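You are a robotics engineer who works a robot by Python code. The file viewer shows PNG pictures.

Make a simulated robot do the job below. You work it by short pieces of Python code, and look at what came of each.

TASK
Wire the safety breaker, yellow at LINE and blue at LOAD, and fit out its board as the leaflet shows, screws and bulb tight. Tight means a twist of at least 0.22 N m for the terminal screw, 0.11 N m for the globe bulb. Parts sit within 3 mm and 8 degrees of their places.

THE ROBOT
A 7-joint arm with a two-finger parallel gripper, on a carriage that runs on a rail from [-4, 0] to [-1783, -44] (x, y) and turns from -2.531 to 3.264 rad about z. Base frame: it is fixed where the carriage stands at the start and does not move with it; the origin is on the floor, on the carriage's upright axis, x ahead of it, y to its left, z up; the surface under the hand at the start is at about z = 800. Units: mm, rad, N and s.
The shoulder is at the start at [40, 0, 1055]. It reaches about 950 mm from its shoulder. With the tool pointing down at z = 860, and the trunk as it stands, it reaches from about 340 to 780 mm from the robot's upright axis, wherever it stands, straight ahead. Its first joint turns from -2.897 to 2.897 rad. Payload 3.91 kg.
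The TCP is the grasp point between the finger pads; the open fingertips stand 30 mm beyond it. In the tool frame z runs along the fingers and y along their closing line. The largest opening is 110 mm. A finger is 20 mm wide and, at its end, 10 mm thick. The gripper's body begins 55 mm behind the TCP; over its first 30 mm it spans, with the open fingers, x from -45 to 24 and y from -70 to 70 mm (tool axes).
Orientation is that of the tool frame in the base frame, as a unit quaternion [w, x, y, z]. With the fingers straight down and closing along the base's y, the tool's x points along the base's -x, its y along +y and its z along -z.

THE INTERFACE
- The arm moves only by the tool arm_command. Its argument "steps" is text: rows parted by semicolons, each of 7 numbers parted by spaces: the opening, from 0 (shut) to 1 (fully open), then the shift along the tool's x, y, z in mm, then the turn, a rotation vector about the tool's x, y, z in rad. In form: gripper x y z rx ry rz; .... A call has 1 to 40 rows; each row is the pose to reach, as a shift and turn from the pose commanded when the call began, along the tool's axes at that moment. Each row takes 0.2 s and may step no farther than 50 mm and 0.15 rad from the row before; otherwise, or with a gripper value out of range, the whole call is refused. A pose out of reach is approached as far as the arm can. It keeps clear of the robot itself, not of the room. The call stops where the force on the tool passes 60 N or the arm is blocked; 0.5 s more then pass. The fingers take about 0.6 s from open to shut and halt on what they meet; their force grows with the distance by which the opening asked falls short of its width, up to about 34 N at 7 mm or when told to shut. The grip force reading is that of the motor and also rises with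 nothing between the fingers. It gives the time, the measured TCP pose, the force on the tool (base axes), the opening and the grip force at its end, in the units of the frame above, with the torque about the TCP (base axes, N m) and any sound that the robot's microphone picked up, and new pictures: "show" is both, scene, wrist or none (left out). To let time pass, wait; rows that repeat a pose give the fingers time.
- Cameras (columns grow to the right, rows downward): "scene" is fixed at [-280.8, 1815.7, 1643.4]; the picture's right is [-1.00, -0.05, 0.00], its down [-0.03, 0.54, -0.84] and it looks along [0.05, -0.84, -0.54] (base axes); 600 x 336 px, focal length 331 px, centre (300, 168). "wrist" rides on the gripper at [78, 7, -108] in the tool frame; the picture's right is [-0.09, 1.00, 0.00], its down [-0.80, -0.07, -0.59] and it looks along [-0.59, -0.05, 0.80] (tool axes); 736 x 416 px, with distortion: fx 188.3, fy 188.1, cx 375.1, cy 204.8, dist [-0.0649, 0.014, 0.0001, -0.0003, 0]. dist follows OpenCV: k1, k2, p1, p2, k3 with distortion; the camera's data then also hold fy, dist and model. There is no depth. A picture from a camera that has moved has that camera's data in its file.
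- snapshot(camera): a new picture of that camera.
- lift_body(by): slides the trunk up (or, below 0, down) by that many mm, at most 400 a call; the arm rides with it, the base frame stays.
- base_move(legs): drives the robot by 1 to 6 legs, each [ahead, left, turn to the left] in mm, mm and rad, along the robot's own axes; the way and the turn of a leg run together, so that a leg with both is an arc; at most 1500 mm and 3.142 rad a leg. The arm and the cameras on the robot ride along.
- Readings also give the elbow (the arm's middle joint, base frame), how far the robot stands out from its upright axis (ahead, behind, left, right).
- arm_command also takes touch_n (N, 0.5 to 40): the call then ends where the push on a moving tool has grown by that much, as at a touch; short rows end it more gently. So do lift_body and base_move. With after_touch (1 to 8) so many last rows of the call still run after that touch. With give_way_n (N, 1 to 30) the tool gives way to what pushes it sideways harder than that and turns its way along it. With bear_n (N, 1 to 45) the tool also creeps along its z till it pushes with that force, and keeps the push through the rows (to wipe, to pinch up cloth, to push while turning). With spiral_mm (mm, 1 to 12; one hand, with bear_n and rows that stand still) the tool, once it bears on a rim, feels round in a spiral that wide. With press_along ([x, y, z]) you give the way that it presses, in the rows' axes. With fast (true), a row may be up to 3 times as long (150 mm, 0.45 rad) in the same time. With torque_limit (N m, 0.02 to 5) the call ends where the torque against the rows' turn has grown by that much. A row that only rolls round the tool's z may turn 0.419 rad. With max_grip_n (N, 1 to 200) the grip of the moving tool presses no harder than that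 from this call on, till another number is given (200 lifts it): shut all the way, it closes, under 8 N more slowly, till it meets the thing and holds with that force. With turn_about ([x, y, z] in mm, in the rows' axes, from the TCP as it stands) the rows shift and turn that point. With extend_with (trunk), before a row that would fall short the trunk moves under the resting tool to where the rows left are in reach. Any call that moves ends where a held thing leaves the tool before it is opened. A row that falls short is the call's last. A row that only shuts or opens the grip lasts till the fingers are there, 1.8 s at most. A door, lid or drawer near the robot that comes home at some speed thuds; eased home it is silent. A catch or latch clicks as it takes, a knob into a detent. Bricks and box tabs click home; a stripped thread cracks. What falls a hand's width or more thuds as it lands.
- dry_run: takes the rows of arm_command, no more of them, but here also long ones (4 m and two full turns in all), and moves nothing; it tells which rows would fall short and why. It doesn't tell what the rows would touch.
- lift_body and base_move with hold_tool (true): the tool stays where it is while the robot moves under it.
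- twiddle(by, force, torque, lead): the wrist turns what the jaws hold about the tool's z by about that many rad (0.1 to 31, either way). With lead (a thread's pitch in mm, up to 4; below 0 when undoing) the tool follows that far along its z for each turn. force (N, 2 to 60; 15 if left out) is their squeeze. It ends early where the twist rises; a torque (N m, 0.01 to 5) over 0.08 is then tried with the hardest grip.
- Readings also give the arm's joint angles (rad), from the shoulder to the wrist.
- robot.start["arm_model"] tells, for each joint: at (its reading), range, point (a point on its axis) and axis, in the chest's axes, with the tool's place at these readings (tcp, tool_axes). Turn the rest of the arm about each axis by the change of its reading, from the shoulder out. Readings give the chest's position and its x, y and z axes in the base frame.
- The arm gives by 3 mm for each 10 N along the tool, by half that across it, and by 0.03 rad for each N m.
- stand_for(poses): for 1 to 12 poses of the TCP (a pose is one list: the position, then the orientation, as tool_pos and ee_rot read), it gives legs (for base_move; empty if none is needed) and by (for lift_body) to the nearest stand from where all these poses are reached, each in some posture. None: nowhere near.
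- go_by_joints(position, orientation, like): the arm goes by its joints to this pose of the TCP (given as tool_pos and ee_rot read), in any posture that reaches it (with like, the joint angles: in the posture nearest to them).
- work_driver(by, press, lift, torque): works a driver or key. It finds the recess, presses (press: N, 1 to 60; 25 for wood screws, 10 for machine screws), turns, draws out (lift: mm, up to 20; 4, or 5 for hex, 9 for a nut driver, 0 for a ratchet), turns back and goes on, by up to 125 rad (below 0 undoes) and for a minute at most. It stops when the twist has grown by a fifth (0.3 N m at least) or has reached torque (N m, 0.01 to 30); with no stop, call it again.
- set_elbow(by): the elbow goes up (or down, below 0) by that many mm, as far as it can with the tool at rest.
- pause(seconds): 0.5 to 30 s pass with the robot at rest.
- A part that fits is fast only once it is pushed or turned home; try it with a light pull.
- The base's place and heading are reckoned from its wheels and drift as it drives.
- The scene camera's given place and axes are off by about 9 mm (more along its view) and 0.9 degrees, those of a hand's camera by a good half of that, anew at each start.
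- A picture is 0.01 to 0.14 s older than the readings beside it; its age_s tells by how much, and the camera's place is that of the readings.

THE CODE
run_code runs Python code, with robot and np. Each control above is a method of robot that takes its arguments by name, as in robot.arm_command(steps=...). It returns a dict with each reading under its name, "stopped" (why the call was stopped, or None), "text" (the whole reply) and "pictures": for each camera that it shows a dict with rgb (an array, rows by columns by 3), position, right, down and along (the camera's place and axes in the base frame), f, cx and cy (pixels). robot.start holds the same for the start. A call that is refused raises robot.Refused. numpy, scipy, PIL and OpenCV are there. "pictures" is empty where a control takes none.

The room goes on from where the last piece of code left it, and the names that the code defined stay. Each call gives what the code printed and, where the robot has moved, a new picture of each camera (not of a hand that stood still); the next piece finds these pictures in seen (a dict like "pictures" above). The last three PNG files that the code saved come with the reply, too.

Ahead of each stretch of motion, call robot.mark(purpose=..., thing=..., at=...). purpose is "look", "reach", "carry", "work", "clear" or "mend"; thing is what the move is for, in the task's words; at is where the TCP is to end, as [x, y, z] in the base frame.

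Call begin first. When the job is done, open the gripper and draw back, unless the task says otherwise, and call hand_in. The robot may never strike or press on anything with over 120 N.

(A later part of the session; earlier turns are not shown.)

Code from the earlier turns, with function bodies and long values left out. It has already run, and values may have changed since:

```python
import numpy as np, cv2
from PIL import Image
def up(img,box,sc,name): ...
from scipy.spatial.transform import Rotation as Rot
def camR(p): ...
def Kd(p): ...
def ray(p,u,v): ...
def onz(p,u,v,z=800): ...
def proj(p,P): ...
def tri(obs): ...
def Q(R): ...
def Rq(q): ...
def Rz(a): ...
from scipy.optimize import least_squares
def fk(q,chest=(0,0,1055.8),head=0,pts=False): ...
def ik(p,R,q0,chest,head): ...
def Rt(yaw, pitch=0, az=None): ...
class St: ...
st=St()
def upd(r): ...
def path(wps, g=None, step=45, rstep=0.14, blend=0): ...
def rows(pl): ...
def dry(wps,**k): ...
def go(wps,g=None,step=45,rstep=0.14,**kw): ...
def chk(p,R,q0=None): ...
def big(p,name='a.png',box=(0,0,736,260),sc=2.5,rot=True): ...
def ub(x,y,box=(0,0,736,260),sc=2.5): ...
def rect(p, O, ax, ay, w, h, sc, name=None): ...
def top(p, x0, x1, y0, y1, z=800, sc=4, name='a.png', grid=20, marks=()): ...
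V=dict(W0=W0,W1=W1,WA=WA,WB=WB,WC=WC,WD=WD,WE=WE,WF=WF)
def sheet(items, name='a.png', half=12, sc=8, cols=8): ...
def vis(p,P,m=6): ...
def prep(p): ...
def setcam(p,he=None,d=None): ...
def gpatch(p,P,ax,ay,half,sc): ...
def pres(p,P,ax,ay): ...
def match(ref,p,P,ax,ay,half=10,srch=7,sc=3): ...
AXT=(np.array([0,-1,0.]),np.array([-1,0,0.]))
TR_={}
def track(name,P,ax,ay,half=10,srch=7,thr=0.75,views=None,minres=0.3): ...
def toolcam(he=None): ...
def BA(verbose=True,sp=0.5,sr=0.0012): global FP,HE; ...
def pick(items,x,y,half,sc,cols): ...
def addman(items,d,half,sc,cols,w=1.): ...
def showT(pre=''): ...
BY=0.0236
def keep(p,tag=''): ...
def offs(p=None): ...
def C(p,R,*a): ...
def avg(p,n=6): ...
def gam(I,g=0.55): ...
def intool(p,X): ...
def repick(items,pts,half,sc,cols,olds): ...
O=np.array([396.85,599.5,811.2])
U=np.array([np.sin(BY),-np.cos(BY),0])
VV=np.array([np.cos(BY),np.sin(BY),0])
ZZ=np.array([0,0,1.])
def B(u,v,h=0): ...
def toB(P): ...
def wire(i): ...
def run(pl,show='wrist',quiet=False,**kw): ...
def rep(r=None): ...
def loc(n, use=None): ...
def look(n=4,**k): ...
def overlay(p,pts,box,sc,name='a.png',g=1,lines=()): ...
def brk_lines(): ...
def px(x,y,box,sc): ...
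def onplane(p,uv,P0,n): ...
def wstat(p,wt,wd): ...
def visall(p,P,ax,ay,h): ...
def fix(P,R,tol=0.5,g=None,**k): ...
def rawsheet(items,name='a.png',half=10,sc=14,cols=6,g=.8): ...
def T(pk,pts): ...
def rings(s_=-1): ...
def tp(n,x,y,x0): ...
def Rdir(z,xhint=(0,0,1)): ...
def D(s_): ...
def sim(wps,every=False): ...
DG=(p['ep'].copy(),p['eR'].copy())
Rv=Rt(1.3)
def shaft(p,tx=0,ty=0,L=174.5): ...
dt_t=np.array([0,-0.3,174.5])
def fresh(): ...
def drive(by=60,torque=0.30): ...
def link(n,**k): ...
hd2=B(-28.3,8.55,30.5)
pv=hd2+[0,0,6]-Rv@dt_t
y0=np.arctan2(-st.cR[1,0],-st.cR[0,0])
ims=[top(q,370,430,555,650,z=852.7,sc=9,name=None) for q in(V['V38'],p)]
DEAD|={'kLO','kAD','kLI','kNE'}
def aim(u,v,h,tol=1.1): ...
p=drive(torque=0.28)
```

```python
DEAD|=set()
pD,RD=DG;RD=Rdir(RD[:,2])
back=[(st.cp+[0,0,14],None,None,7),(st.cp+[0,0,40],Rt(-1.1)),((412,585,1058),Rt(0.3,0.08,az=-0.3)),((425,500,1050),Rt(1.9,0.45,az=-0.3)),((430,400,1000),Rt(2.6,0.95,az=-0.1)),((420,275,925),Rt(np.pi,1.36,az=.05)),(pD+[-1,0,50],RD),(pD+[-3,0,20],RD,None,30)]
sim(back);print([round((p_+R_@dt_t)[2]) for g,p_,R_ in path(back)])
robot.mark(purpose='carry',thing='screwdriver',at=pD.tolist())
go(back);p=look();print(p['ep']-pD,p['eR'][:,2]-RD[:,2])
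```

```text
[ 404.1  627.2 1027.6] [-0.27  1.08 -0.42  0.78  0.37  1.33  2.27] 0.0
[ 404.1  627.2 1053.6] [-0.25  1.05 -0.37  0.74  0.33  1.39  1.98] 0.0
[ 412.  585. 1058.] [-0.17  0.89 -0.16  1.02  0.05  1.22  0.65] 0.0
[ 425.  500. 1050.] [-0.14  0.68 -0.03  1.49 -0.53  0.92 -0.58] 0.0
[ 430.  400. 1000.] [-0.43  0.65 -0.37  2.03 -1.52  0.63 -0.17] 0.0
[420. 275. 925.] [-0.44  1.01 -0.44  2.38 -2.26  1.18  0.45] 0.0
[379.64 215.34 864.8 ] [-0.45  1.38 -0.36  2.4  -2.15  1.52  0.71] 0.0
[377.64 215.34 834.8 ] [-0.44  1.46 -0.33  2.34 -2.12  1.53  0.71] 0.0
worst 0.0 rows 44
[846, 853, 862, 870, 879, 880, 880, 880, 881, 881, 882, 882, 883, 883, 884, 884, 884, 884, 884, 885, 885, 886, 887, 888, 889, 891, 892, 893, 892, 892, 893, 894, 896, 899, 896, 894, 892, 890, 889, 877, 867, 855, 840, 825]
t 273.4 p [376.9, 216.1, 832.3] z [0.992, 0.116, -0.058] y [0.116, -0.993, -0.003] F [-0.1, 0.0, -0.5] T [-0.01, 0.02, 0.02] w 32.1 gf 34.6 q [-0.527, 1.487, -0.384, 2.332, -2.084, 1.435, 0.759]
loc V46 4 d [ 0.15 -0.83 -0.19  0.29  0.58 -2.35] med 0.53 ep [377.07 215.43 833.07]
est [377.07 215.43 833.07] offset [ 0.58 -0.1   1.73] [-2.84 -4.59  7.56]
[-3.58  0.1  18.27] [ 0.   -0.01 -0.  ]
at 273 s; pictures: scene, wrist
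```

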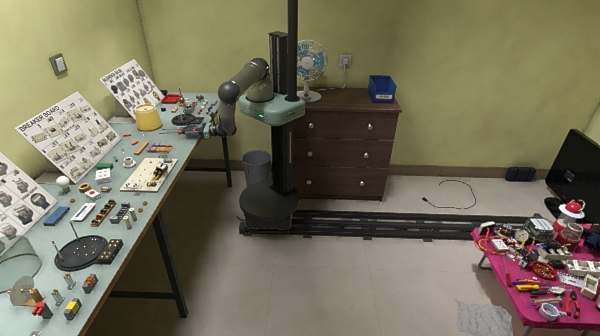

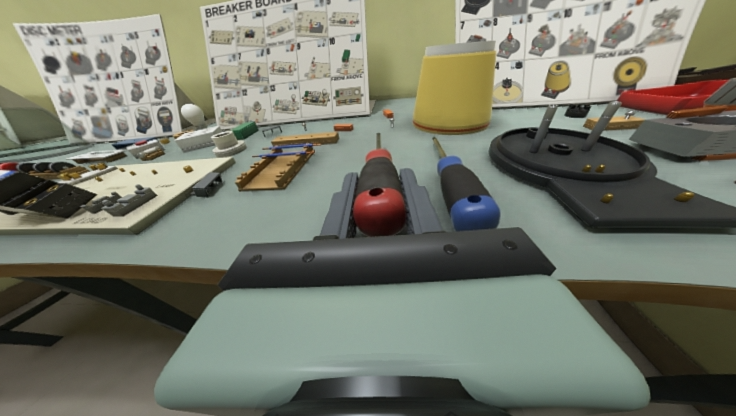

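```python
a=Image.fromarray(V['V35']['rgb']).crop((0,150,220,240)).resize((1540,630),Image.BICUBIC);b=Image.fromarray(p['rgb']).crop((0,150,220,240)).resize((1540,630),Image.BICUBIC)
gam(np.vstack([np.asarray(a),np.asarray(b)]),.7).save('a.png')
def scene(n=6):
    ps=[robot.snapshot(camera='scene')['pictures']['scene'] for _ in range(n)];q=dict(ps[0]);q['rgb']=np.mean([x['rgb'] for x in ps],0).astype(np.uint8);return q
up(scene()['rgb'],(110,145,190,205),14,'b.png')
```

```text
at 273 s; pictures: a.png, b.png
```

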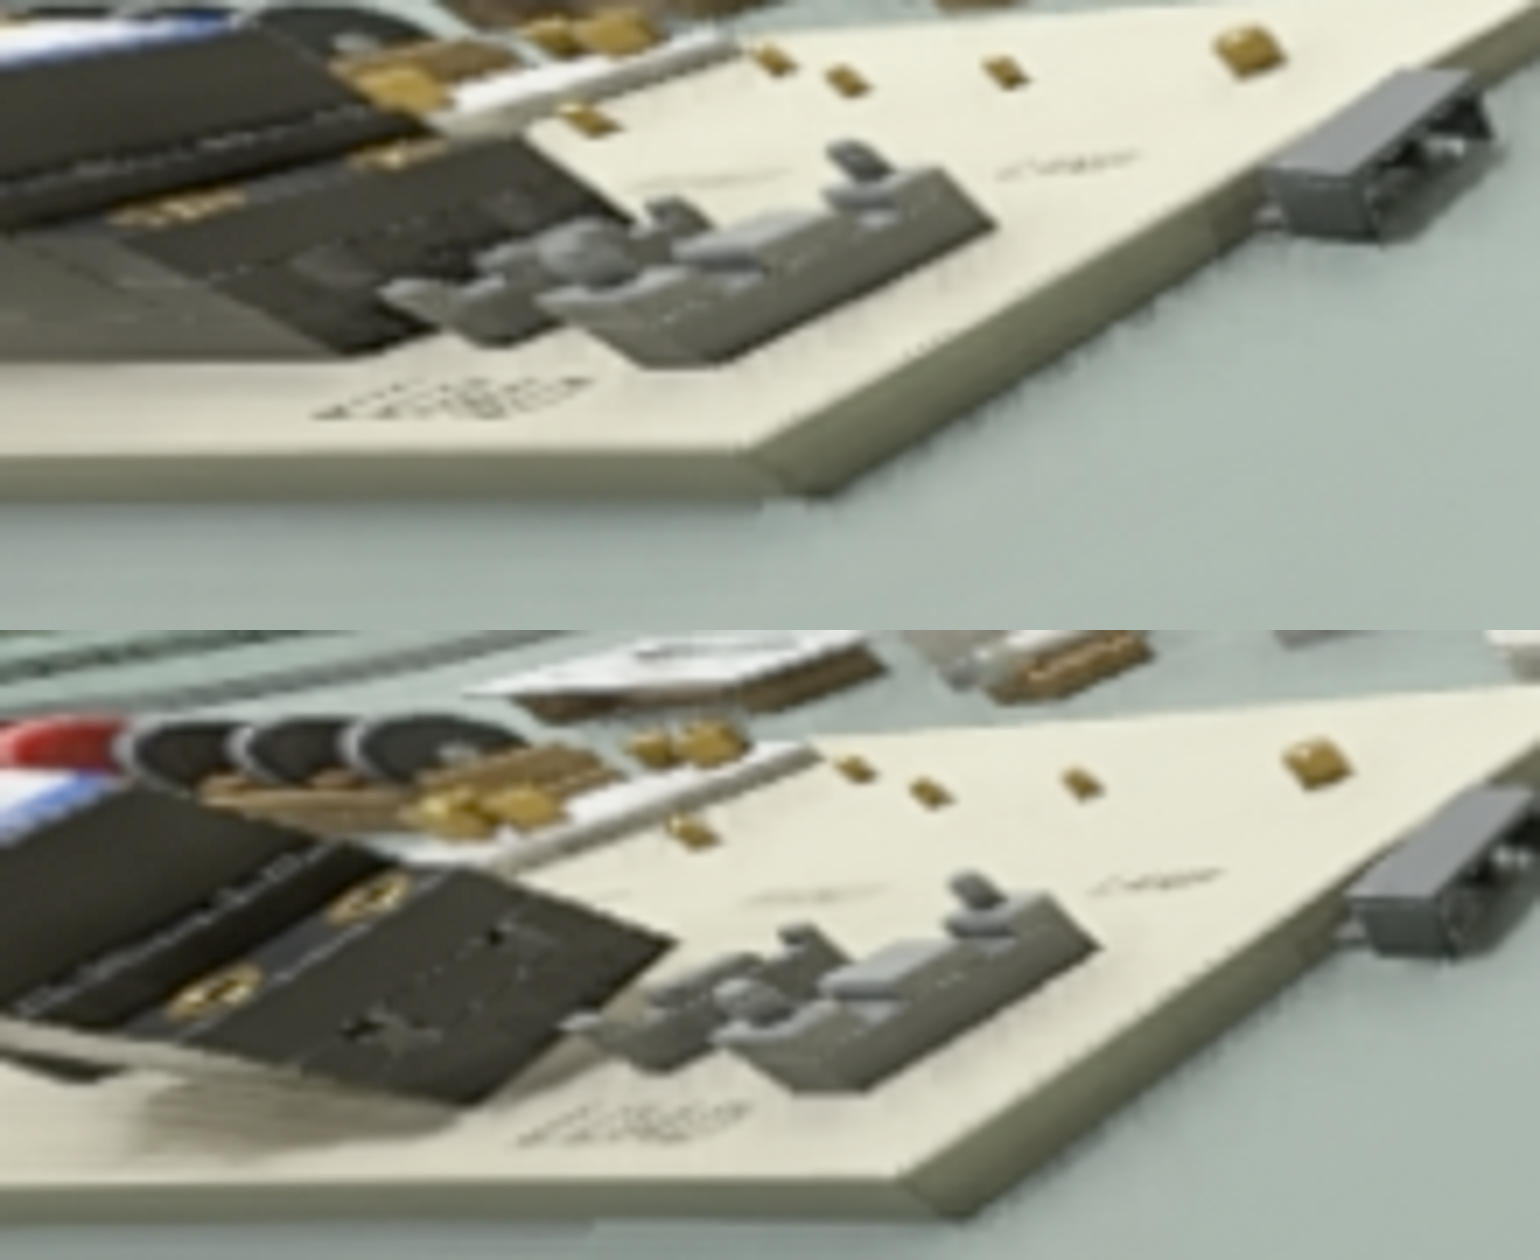

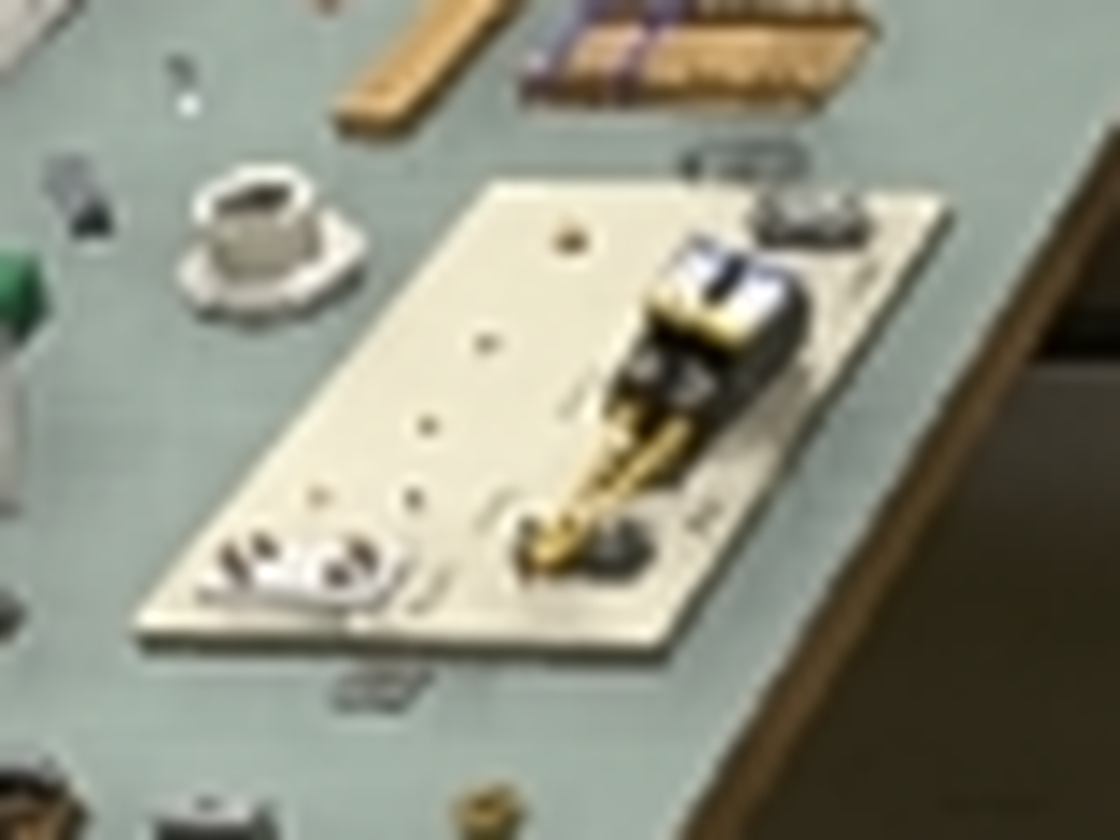

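```python
r=go([C(pD+[0,0,6],RD,None,8),C(pD+[0,0,-2],RD,None,2)],touch_n=3)
p=look();DG=(p['ep'].copy(),p['eR'].copy());print(DG[0]-pD)
```

```text
t 275.0 p [381.0, 217.5, 814.5] z [0.991, 0.123, -0.049] y [0.123, -0.992, -0.002] F [0.5, -0.7, -0.8] T [-0.02, 0.02, -0.01] w 32.1 gf 33.7 q [-0.517, 1.541, -0.375, 2.279, -2.073, 1.447, 0.759]
loc V47 7 d [ 0.17 -0.74 -0.2   0.46  0.69 -2.06] med 0.33 ep [380.77 216.51 814.41]
est [380.77 216.51 814.41] offset [ 0.45 -1.27  0.13] [-5.99 -1.53  6.41]
[ 0.13  1.18 -0.39]
at 275 s; pictures: scene, wrist
```

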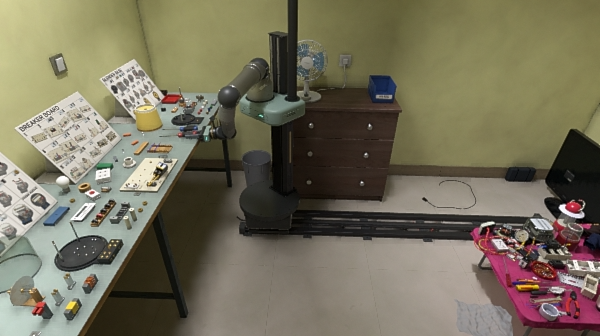

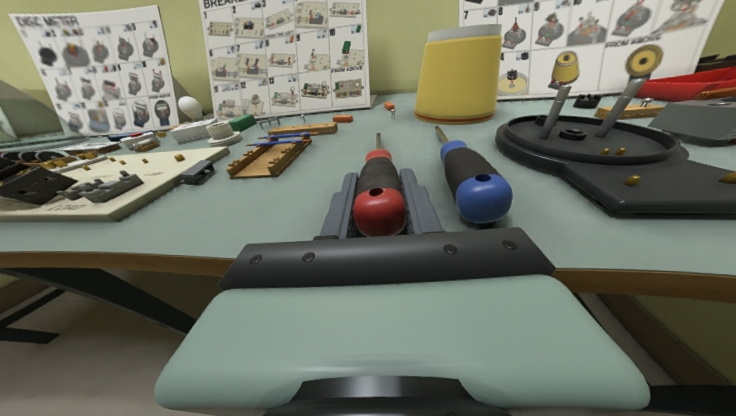

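```python
a=st.cp.copy()
wps=[(a+[0,0,-.5],None,0.38),(a+[0,0,45],None,0.38,25),((430,290,900),Rt(np.pi-.1,1.33,az=-.05),0.5),((460,420,930),Rt(2.5,0.9,az=-0.2),0.5),((435,520,930),Rt(1.85,0.4,az=-0.3),0.5),((398,606,915),Rt(1.4),0.5)]
sim(wps);dry(wps)
robot.mark(purpose='clear',thing='screwdriver',at=(a+[0,0,45]).tolist())
go(wps[:2],quiet=True);p=look();DV=p
robot.mark(purpose='mend',thing='safety breaker',at=[398,606,915])
go(wps[2:]);p=look();M1=p
big(p,rot=False,box=(290,60,490,240),sc=7)
```

```text
[381.22 215.24 814.04] [-0.52  1.55 -0.38  2.28 -2.08  1.45  0.76] 0.0
[381.22 215.24 859.54] [-0.54  1.44 -0.42  2.39 -2.13  1.44  0.77] 0.0
[430. 290. 900.] [-0.51  1.09 -0.48  2.26 -2.1   1.02  0.39] 0.0
[460. 420. 930.] [-0.31  0.85 -0.26  1.84 -1.4   0.65 -0.21] 0.0
[435. 520. 930.] [-0.02  0.91  0.13  1.41 -0.68  0.83 -0.39] 0.0
[398. 606. 915.] [ 0.04  1.12  0.31  1.   -0.32  1.06 -0.25] 0.0
worst 0.0 rows 22
every row is in reach
loc V48 1 d [ 0.56 -0.55 -0.81 -1.14 -0.18 -0.69] med 0.23 ep [381.59 217.13 860.08]
est [381.59 217.13 860.08] offset [-0.37 -1.88 -0.54] [-5.37 -1.33  5.3 ]
t 280.5 p [401.0, 607.8, 915.6] z [0.0, 0.0, -1.0] y [-0.985, 0.173, 0.0] F [-0.2, 0.6, 0.6] T [0.03, 0.03, -0.01] w 55.1 gf 0.1 q [0.012, 1.119, 0.257, 0.991, -0.265, 1.061, -0.274]
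loc V49 36 d [-0.86 -0.66 -0.36 -0.62  1.68  0.54] med 0.18 ep [399.53 606.56 914.95]
est [399.53 606.56 914.95] offset [-1.53 -0.56  0.05] [ 0.84 -1.27  3.62]
at 280 s; pictures: scene, wrist, a.png
```

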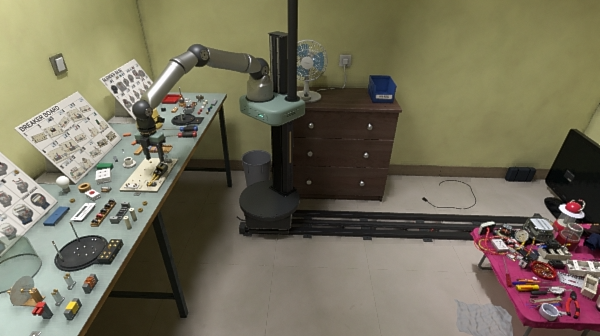

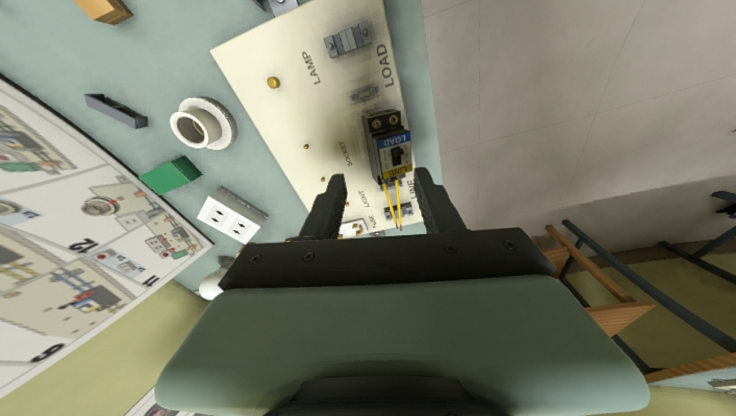

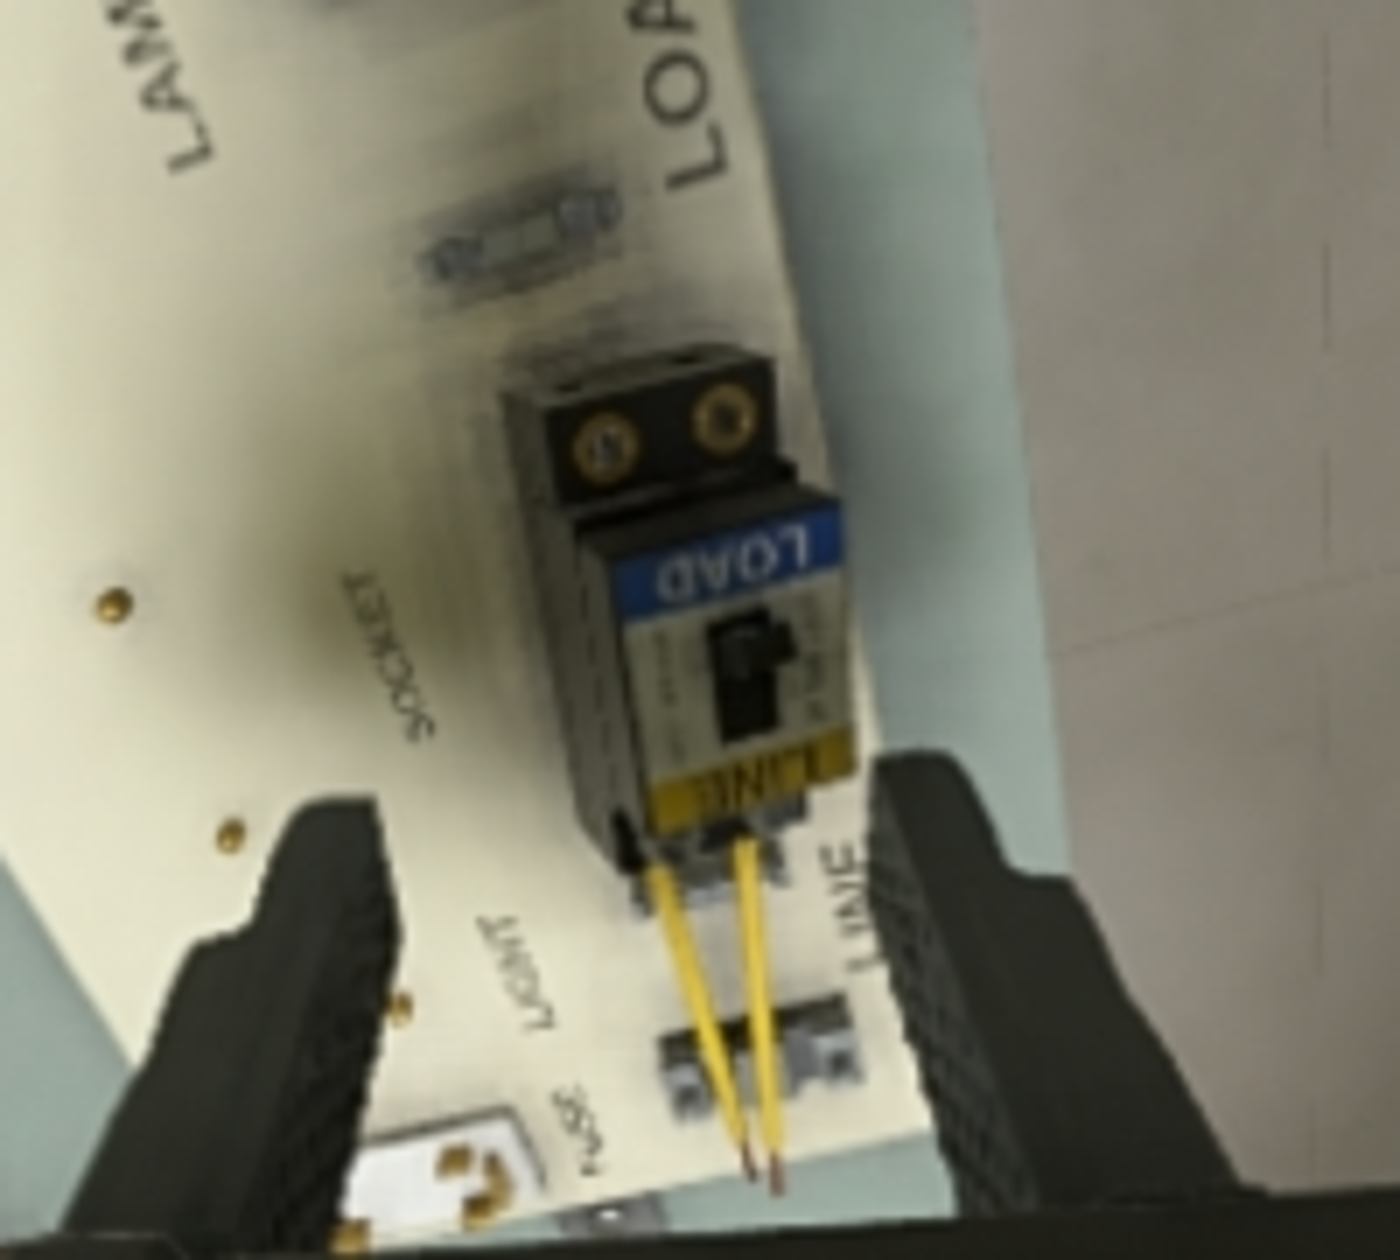

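```python
RB=np.array([U,VV,ZZ]).T
print(np.linalg.det(RB))
def pnp(p,pts,uv,x0=None,prior=None):
    pts=np.array(pts,float);uv=np.array(uv,float)
    def W(x): return O+(pts@Rot.from_rotvec(x[3:]).as_matrix().T+x[:3])@RB.T
    r=least_squares(lambda x:(proj(p,W(x))-uv).ravel(),np.zeros(6) if x0 is None else x0)
    print('pose t',r.x[:3],'rot deg',np.degrees(r.x[3:]),'res',np.abs(r.fun).max().round(2),r.fun.std().round(2));return O+RB@r.x[:3],RB@Rot.from_rotvec(r.x[3:]).as_matrix()
bx=(290,60,490,240)
BP=[(19,15.7,41),(19,-15.7,41),(-19,15.7,41),(-19,-15.7,41),(11.1,15.7,41),(11.1,-15.7,41),(-11.1,15.7,41),(-11.1,-15.7,41),(28.3,8.5,21.7),(28.3,-8.5,21.7),(34,16,21.7),(34,-16,21.7),(34,16,0)]
uv=[px(x,y,bx,7) for x,y in[(612,565),(843,503),(657,837),(857,775),(622,622),(845,565),(648,785),(852,725),(606,447),(725,419),(546,408),(775,358),(500,392)]]
bp,bR=pnp(p,BP,uv)
def bl(bp,bR):
    f=lambda *a:bp+bR@np.array(a,float);L=[]
    L.append([f(a,b,41) for a,b in[(19,16),(19,-16),(-19,-16),(-19,16),(19,16)]]);L.append([f(a,b,0) for a,b in[(34,16),(34,-16),(-34,-16),(-34,16),(34,16)]])
    L+=[[f(-34,v,10.15),f(-122.6,v,10.15)] for v in(-8.5,8.5)];return L
overlay(p,[],bx,7,lines=bl(bp,bR),g=.7)
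for a_ in[(34,16,0),(34,-16,0),(-34,-16,0),(-34,16,0),(-122.6,8.5,10),(-122.6,-8.5,10)]: print(a_,toB(bp+bR@np.array(a_,float)))
```

```text
1.0
pose t [-0.35 -1.78  5.66] rot deg [19.18 -1.09 -7.86] res 0.59 0.29
(34, 16, 0) [35.43  8.51 10.78]
(34, -16, 0) [ 31.23 -21.41   0.26]
(-34, -16, 0) [-36.12 -12.07   0.54]
(-34, 16, 0) [-31.93  17.86  11.06]
(-122.6, 8.5, 10) [-121.08   19.75   18.41]
(-122.6, -8.5, 10) [-123.31    3.85   12.82]
at 280 s; pictures: a.png
```

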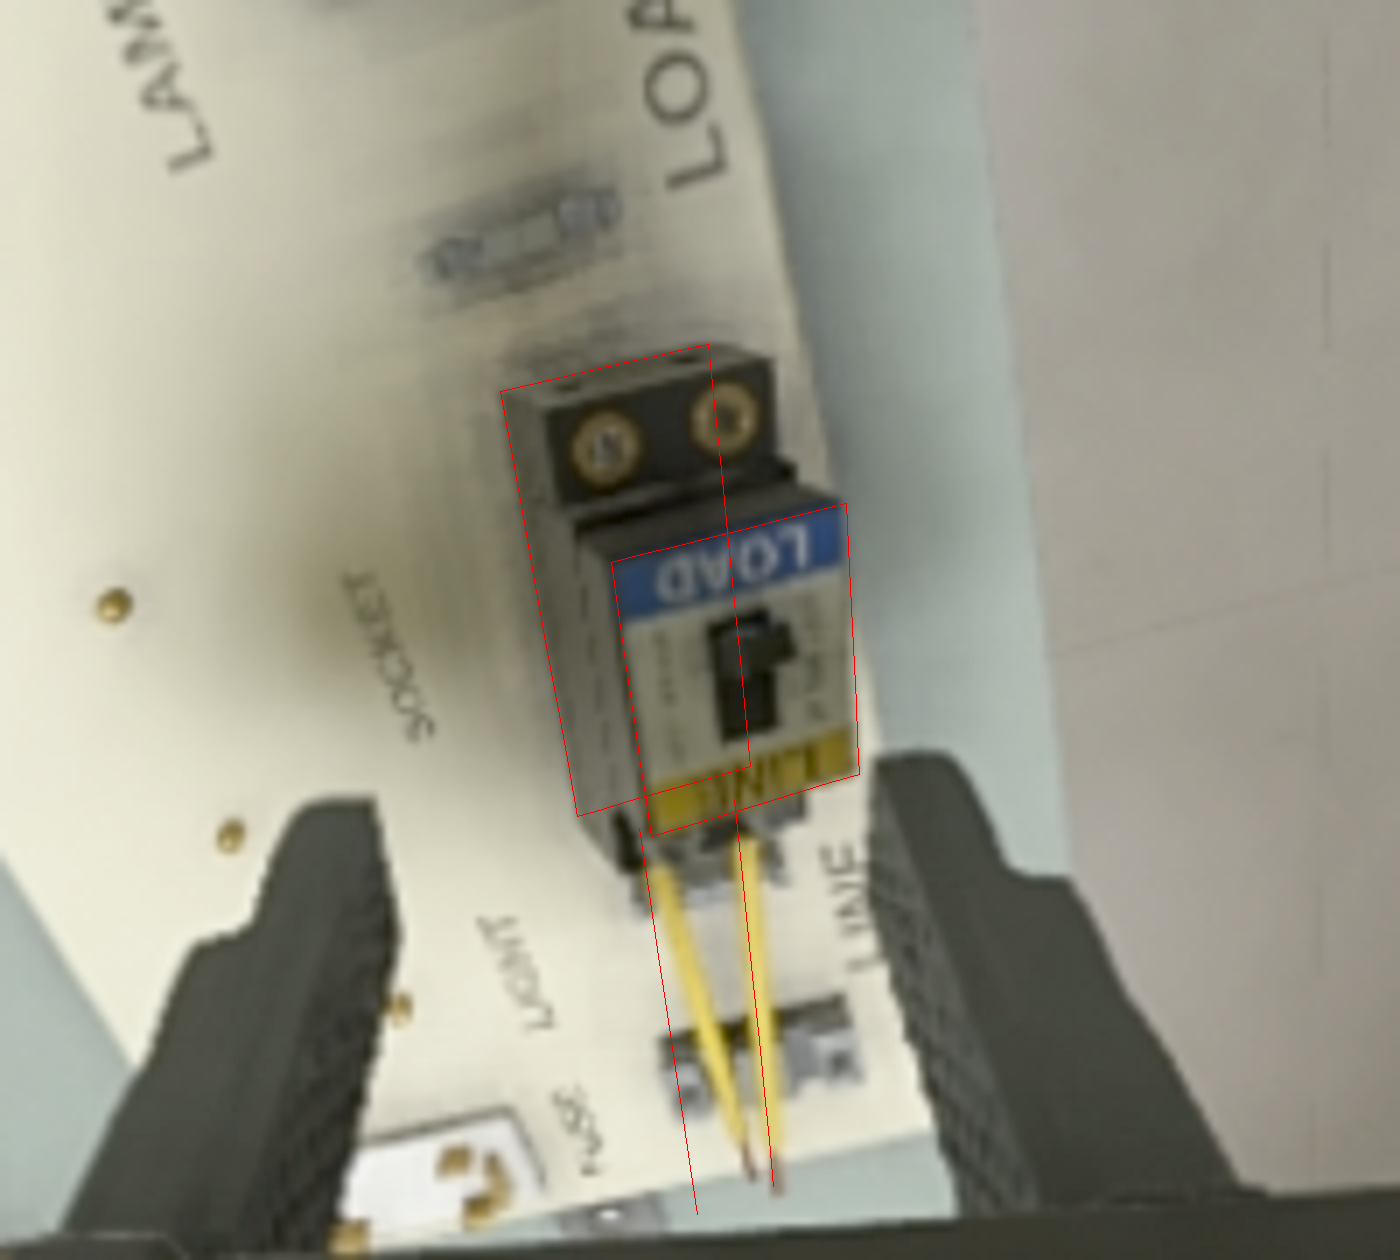

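```python
Rn=Rt(np.pi/2+BY);Rrel=RB.T@Rn   # tool in the breaker's frame
Rg=bR@Rrel;pg=bp+bR@np.array([0,0,44.]);chk(pg,Rg)
robot.mark(purpose='mend',thing='safety breaker',at=pg.tolist())
go([C(pg-Rg[:,2]*38,Rg,0.42,20),C(pg,Rg,0.42,10)],touch_n=8)
p=look();print(intool(p,bp))
overlay(p,[],(290,90,490,250),7,lines=bl(bp,bR),g=.7)
```

```text
[380.7 601.3 858.9] [-0.21  1.1   0.01  1.22 -0.48  0.76 -0.01] err 0.0
t 284.0 p [379.8, 602.9, 859.3] z [0.326, -0.032, -0.945] y [-0.938, 0.112, -0.328] F [-1.1, 0.1, 0.2] T [0.02, 0.0, 0.02] w 46.1 gf 0.0 q [-0.209, 1.101, 0.019, 1.216, -0.489, 0.763, 0.0]
loc V50 37 d [-0.44 -0.53 -0.09 -2.99 -0.08  1.13] med 0.23 ep [379.42 601.68 859.06]
est [379.42 601.68 859.06] offset [-0.28 -0.96 -0.14] [ 1.46 -1.6   5.56]
[ 0.2  -1.17 44.6 ]
at 284 s; pictures: scene, wrist, a.png
```

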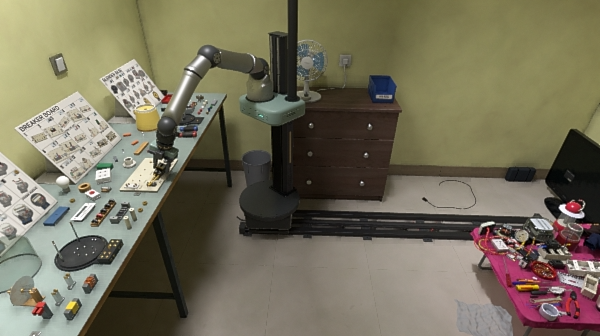

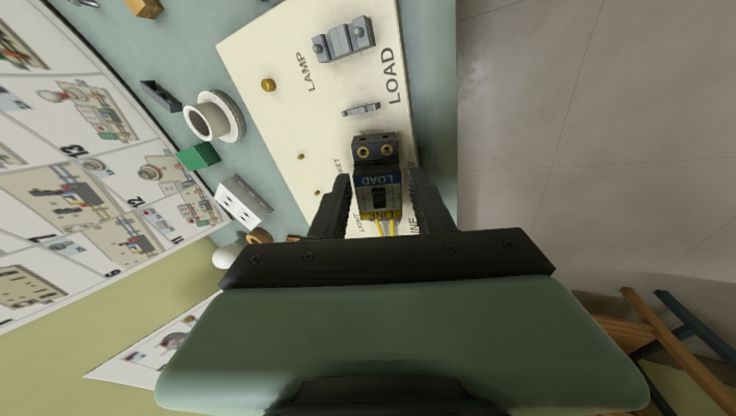

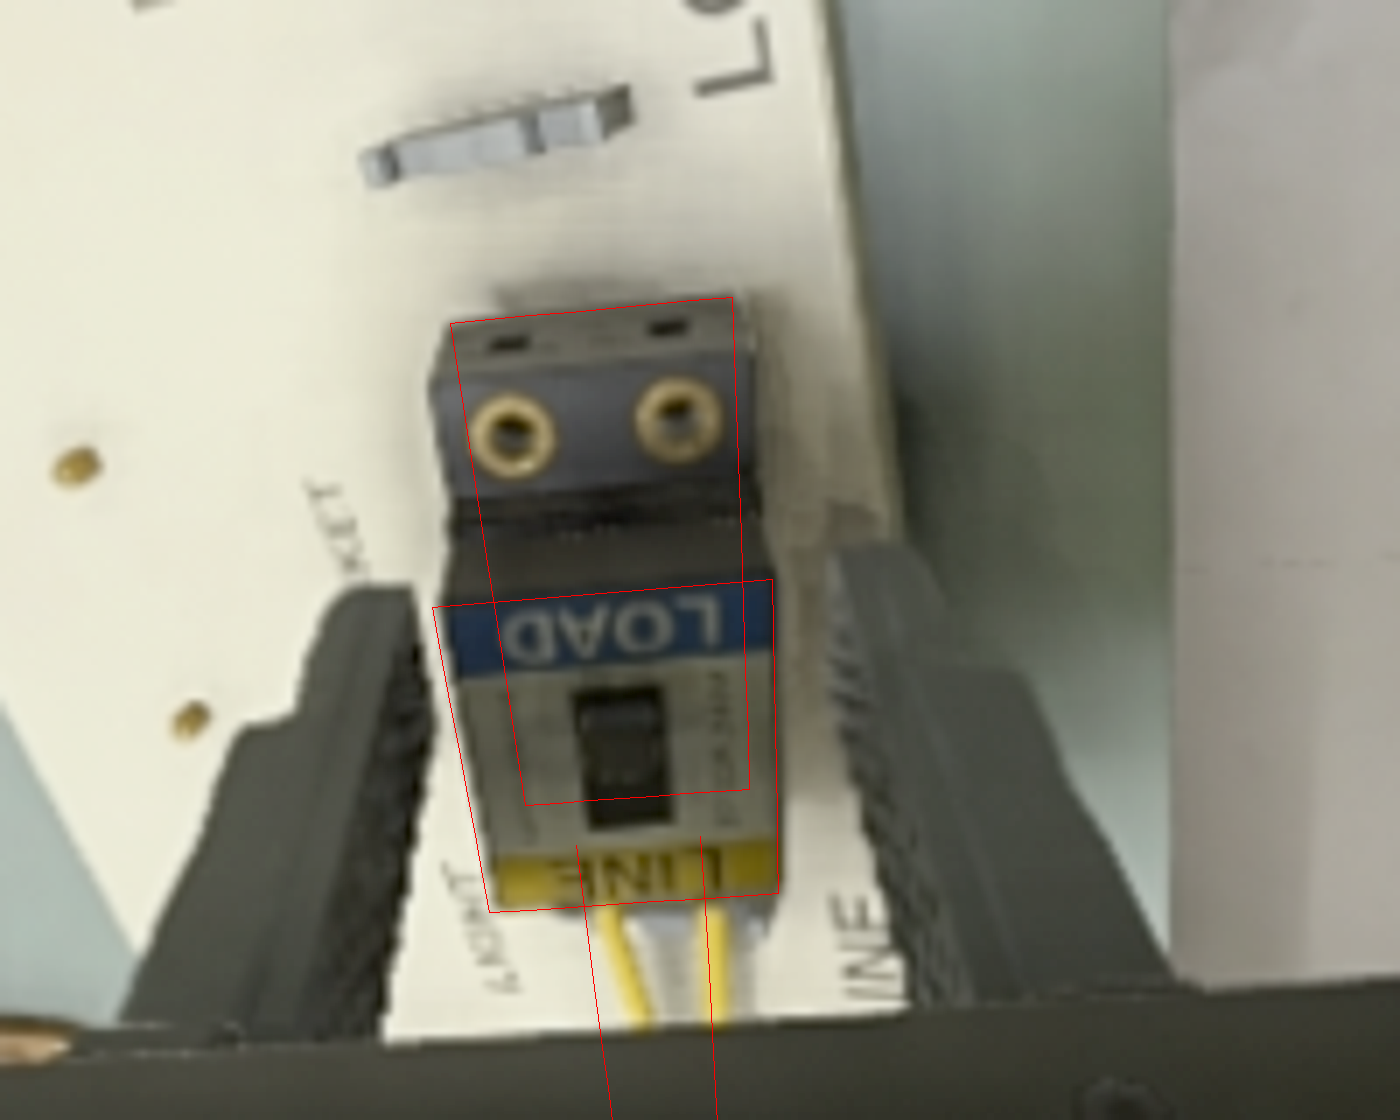

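```python
a=st.cp-0.8*Rg[:,1]
go([(a,None,0.36),(a,None,0.0)]);p=look();M2=p
bx=(330,115,430,235);overlay(p,[],bx,11,g=.6)
```

```text
t 284.8 p [381.2, 602.0, 858.6] z [0.326, -0.035, -0.945] y [-0.938, 0.112, -0.328] F [-0.6, 0.8, -0.1] T [0.0, 0.04, 0.02] w 32.7 gf 34.2 q [-0.208, 1.103, 0.019, 1.215, -0.489, 0.763, -0.002]
loc V51 38 d [-0.42  0.38 -0.45 -1.34 -0.17  0.85] med 0.23 ep [380.3  601.69 858.85]
est [380.3  601.69 858.85] offset [-0.41 -1.05  0.34] [ 2.16 -1.79  5.33]
at 285 s; pictures: scene, wrist, a.png
```

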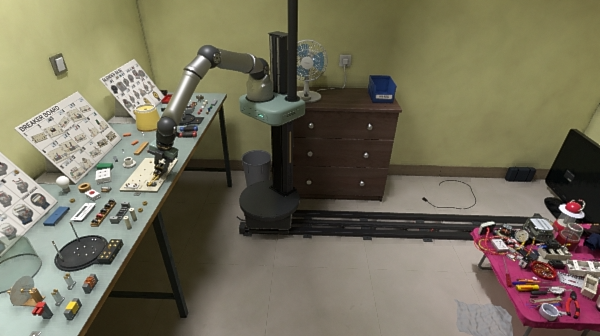

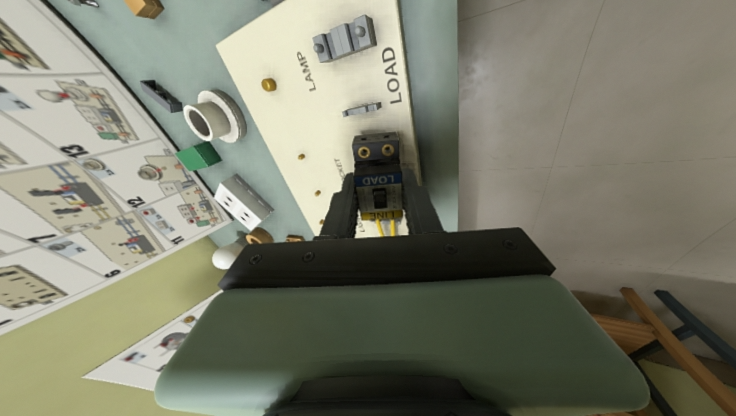

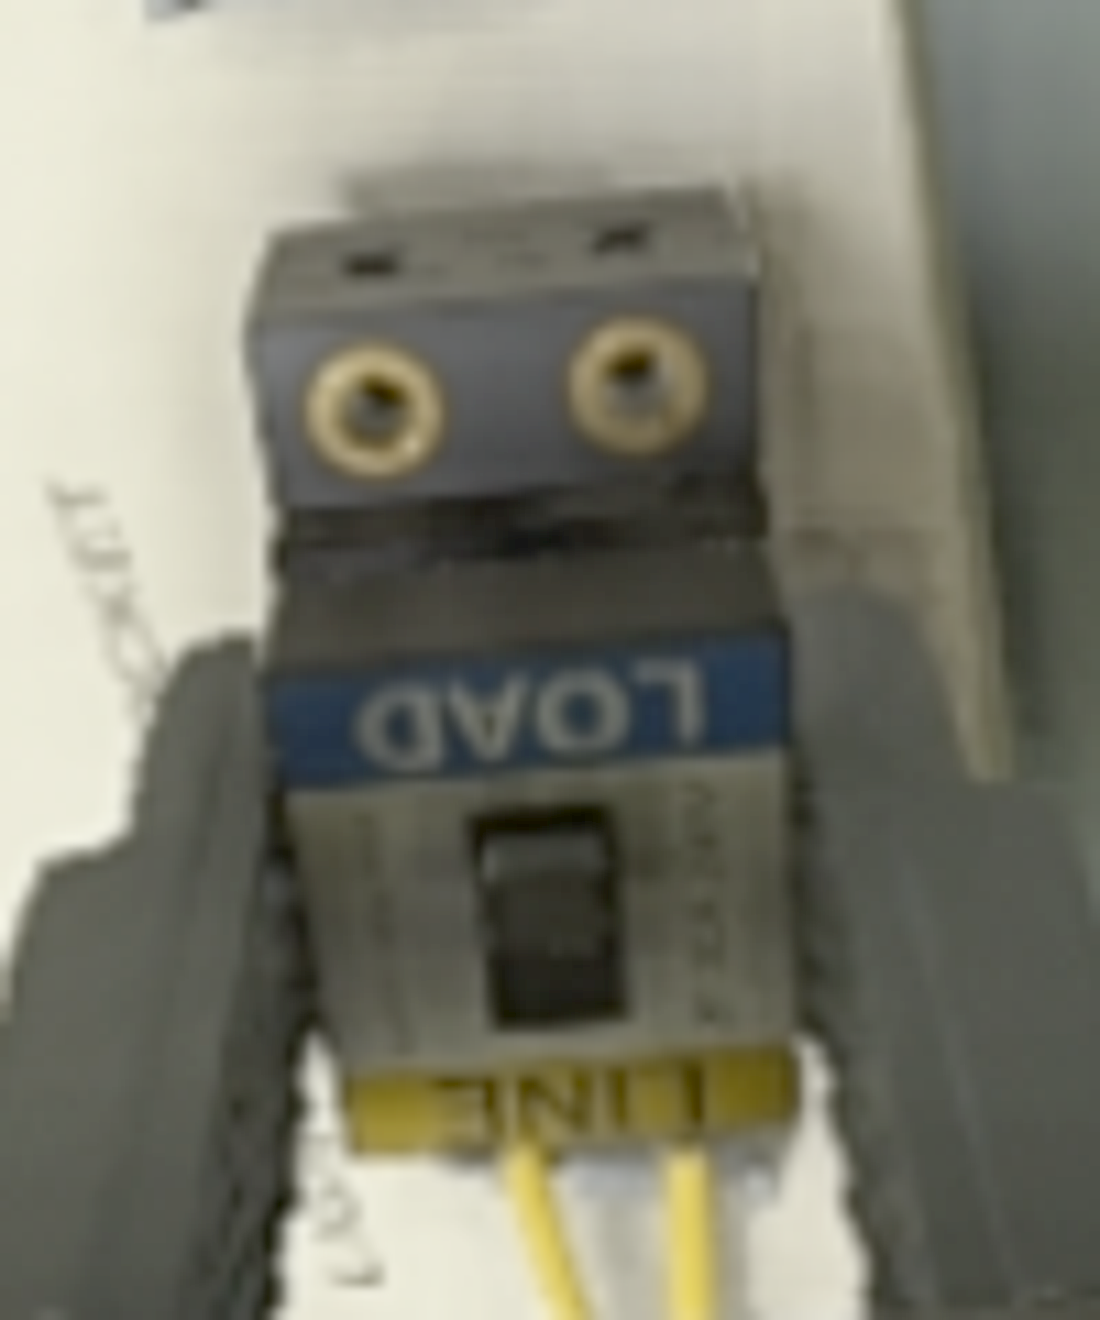

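```python
uv=[px(x,y,bx,11) for x,y in[(268,680),(787,630),(352,1157),(799,1126),(288,792),(789,746),(343,1077),(797,1043),(374,412),(638,386),(247,329),(757,275),(275,232),(725,184)]]
bp,bR=pnp(p,BP+[(34,-16,0)],uv)
b_t=intool(p,bp);bR_t=p['eR'].T@bR;print(b_t,np.degrees(Rot.from_matrix(Rrel@bR_t).as_rotvec()))
b_t[1]=0
ang=Rot.from_matrix(Rrel@bR_t).as_rotvec();Rn2=RB@Rot.from_rotvec([0,-ang[1],0]).as_matrix()@Rrel
pn=B(0,0.1,0)-Rn2@b_t;print(pn)
pl=[]
R0_,p0_=p['eR'],p['ep'];rv=Rot.from_matrix(Rn2@R0_.T).as_rotvec();b0=p0_+R0_@b_t
for t,h in[(0.0,1.2),(.17,1.5),(.33,1.6),(.5,1.7),(.67,1.7),(.83,1.7),(1,1.7)]:
    R_=Rot.from_rotvec(rv*t).as_matrix()@R0_;bb=b0+(B(0,0.1,5.7)-b0)*t+[0,0,h];pl.append(C(bb-R_@b_t,R_))
robot.mark(purpose='mend',thing='safety breaker',at=pn.tolist())
go(pl,touch_n=12);p=look();print(toB(p['ep']+p['eR']@b_t),Rot.from_matrix(p['eR']@Rn2.T).as_rotvec()*1000)
overlay(p,[],(320,115,440,245),9,g=.7,lines=bl(O,RB))
up(scene()['rgb'],(110,145,190,205),14,'b.png')
```

```text
pose t [-0.25 -1.96  5.29] rot deg [19.57 -1.41 -7.4 ] res 0.65 0.33
[ 0.4  -0.13 44.41] [ 0.43 -0.1   0.57]
[396.94 599.83 856.06]
t 286.7 p [397.9, 600.7, 863.8] z [0.003, 0.009, -1.0] y [-1.0, -0.025, -0.003] F [0.6, -0.3, -1.4] T [-0.04, 0.02, 0.0] w 32.7 gf 34.0 q [0.037, 1.182, 0.293, 1.028, -0.332, 0.965, -0.44]
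loc V52 14 d [-0.23 -0.69  0.25 -0.32  0.28  0.27] med 0.06 ep [397.39 599.69 863.67]
est [397.39 599.69 863.67] offset [-0.86 -0.92  0.12] [-3.74  0.38  3.3 ]
[-0.11  0.65  7.61] [ 5.9  -2.18  2.03]
at 287 s; pictures: scene, wrist, a.png, b.png
```

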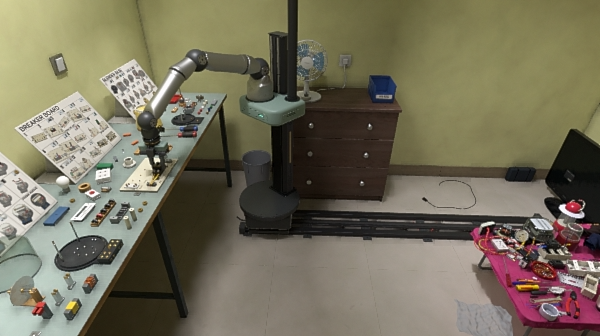

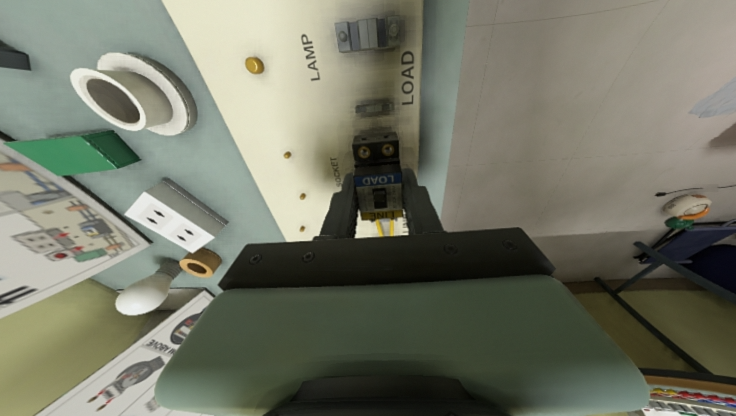

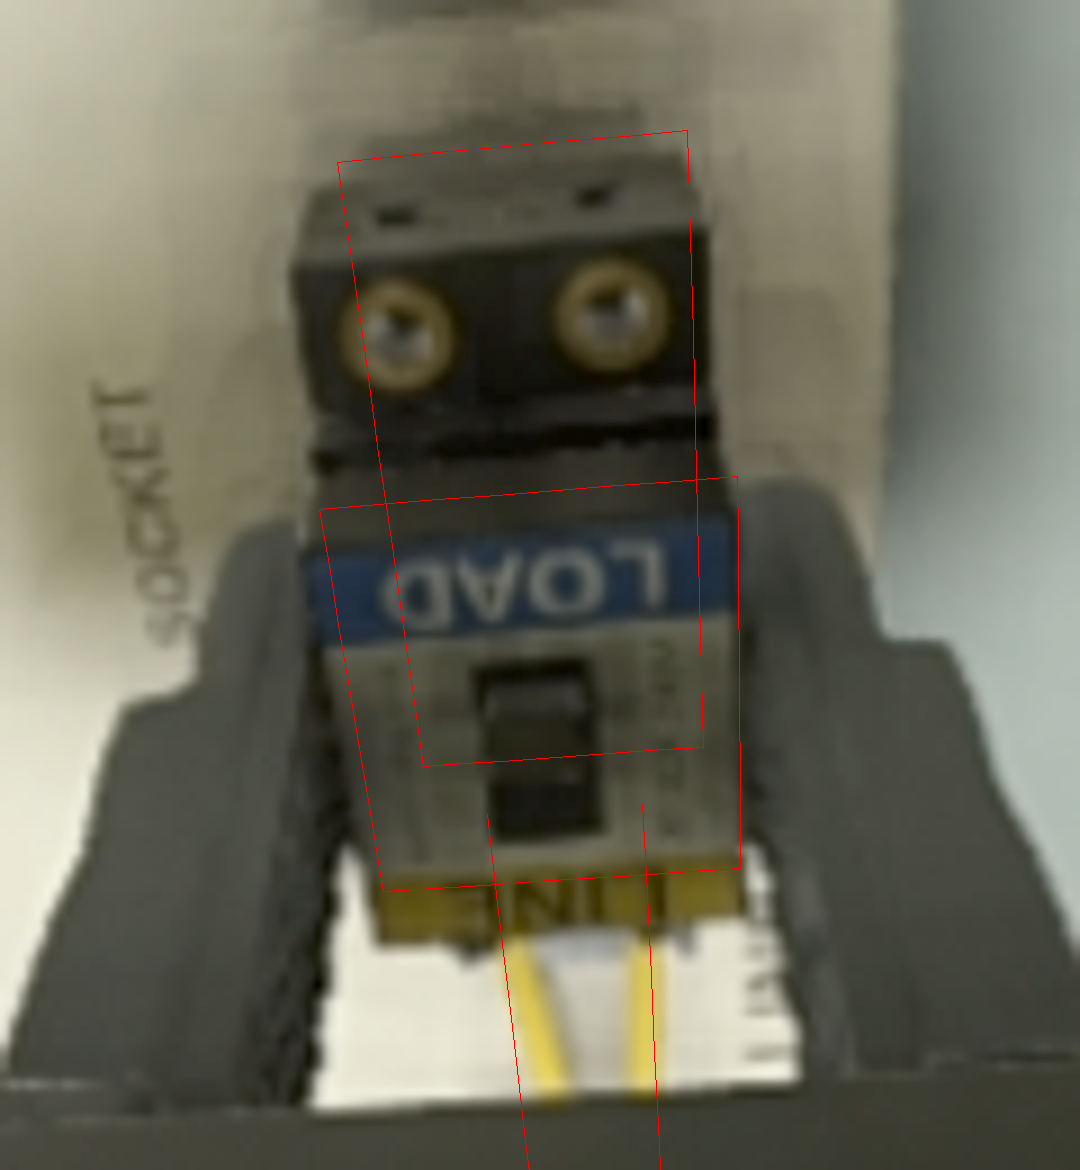

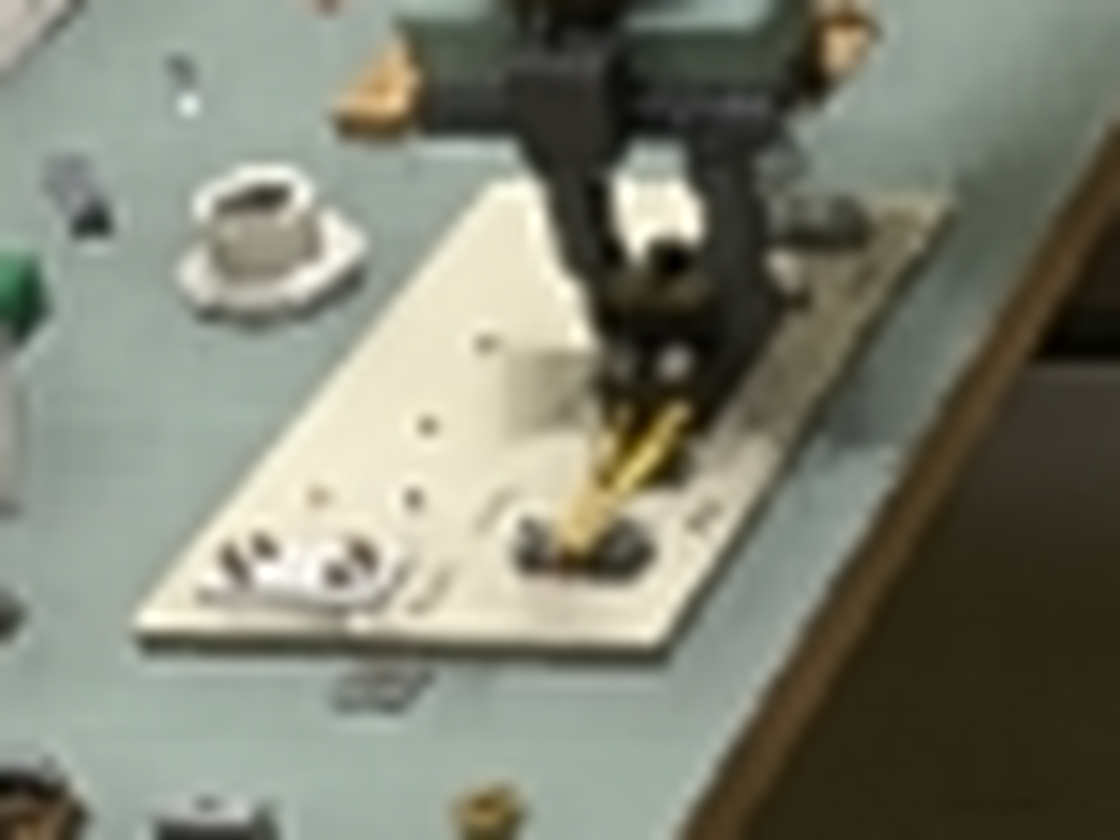

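```python
go([C(pn+[0,0,6],Rn2,None,2),C(pn+[0,0,-3],Rn2,None,1)],touch_n=9);p=look();print(toB(p['ep']+p['eR']@b_t),Rot.from_matrix(p['eR']@Rn2.T).as_rotvec()*1000)
overlay(p,[],(320,115,440,245),9,g=.7,lines=bl(O,RB))
up(scene()['rgb'],(110,145,190,205),14,'b.png')
```

```text
t 289.1 p [398.4, 601.4, 855.9] z [-0.001, -0.001, -1.0] y [-1.0, -0.025, 0.001] F [-3.2, -2.5, 5.3] T [0.06, 0.25, 0.01] w 32.7 gf 34.2 q [0.033, 1.203, 0.293, 1.011, -0.33, 0.972, -0.443]
    {'heard': 'snap'} 
loc V53 14 d [-1.13  0.1   0.33  0.15 -0.11  0.18] med 0.06 ep [396.66 599.5  856.04]
est [396.66 599.5  856.04] offset [-0.58 -0.59 -2.85] [-1.19 -2.53  0.63]
[ 0.43 -0.32 -0.02] [-2.55  2.91  2.68]
at 289 s; pictures: scene, wrist, a.png, b.png
```

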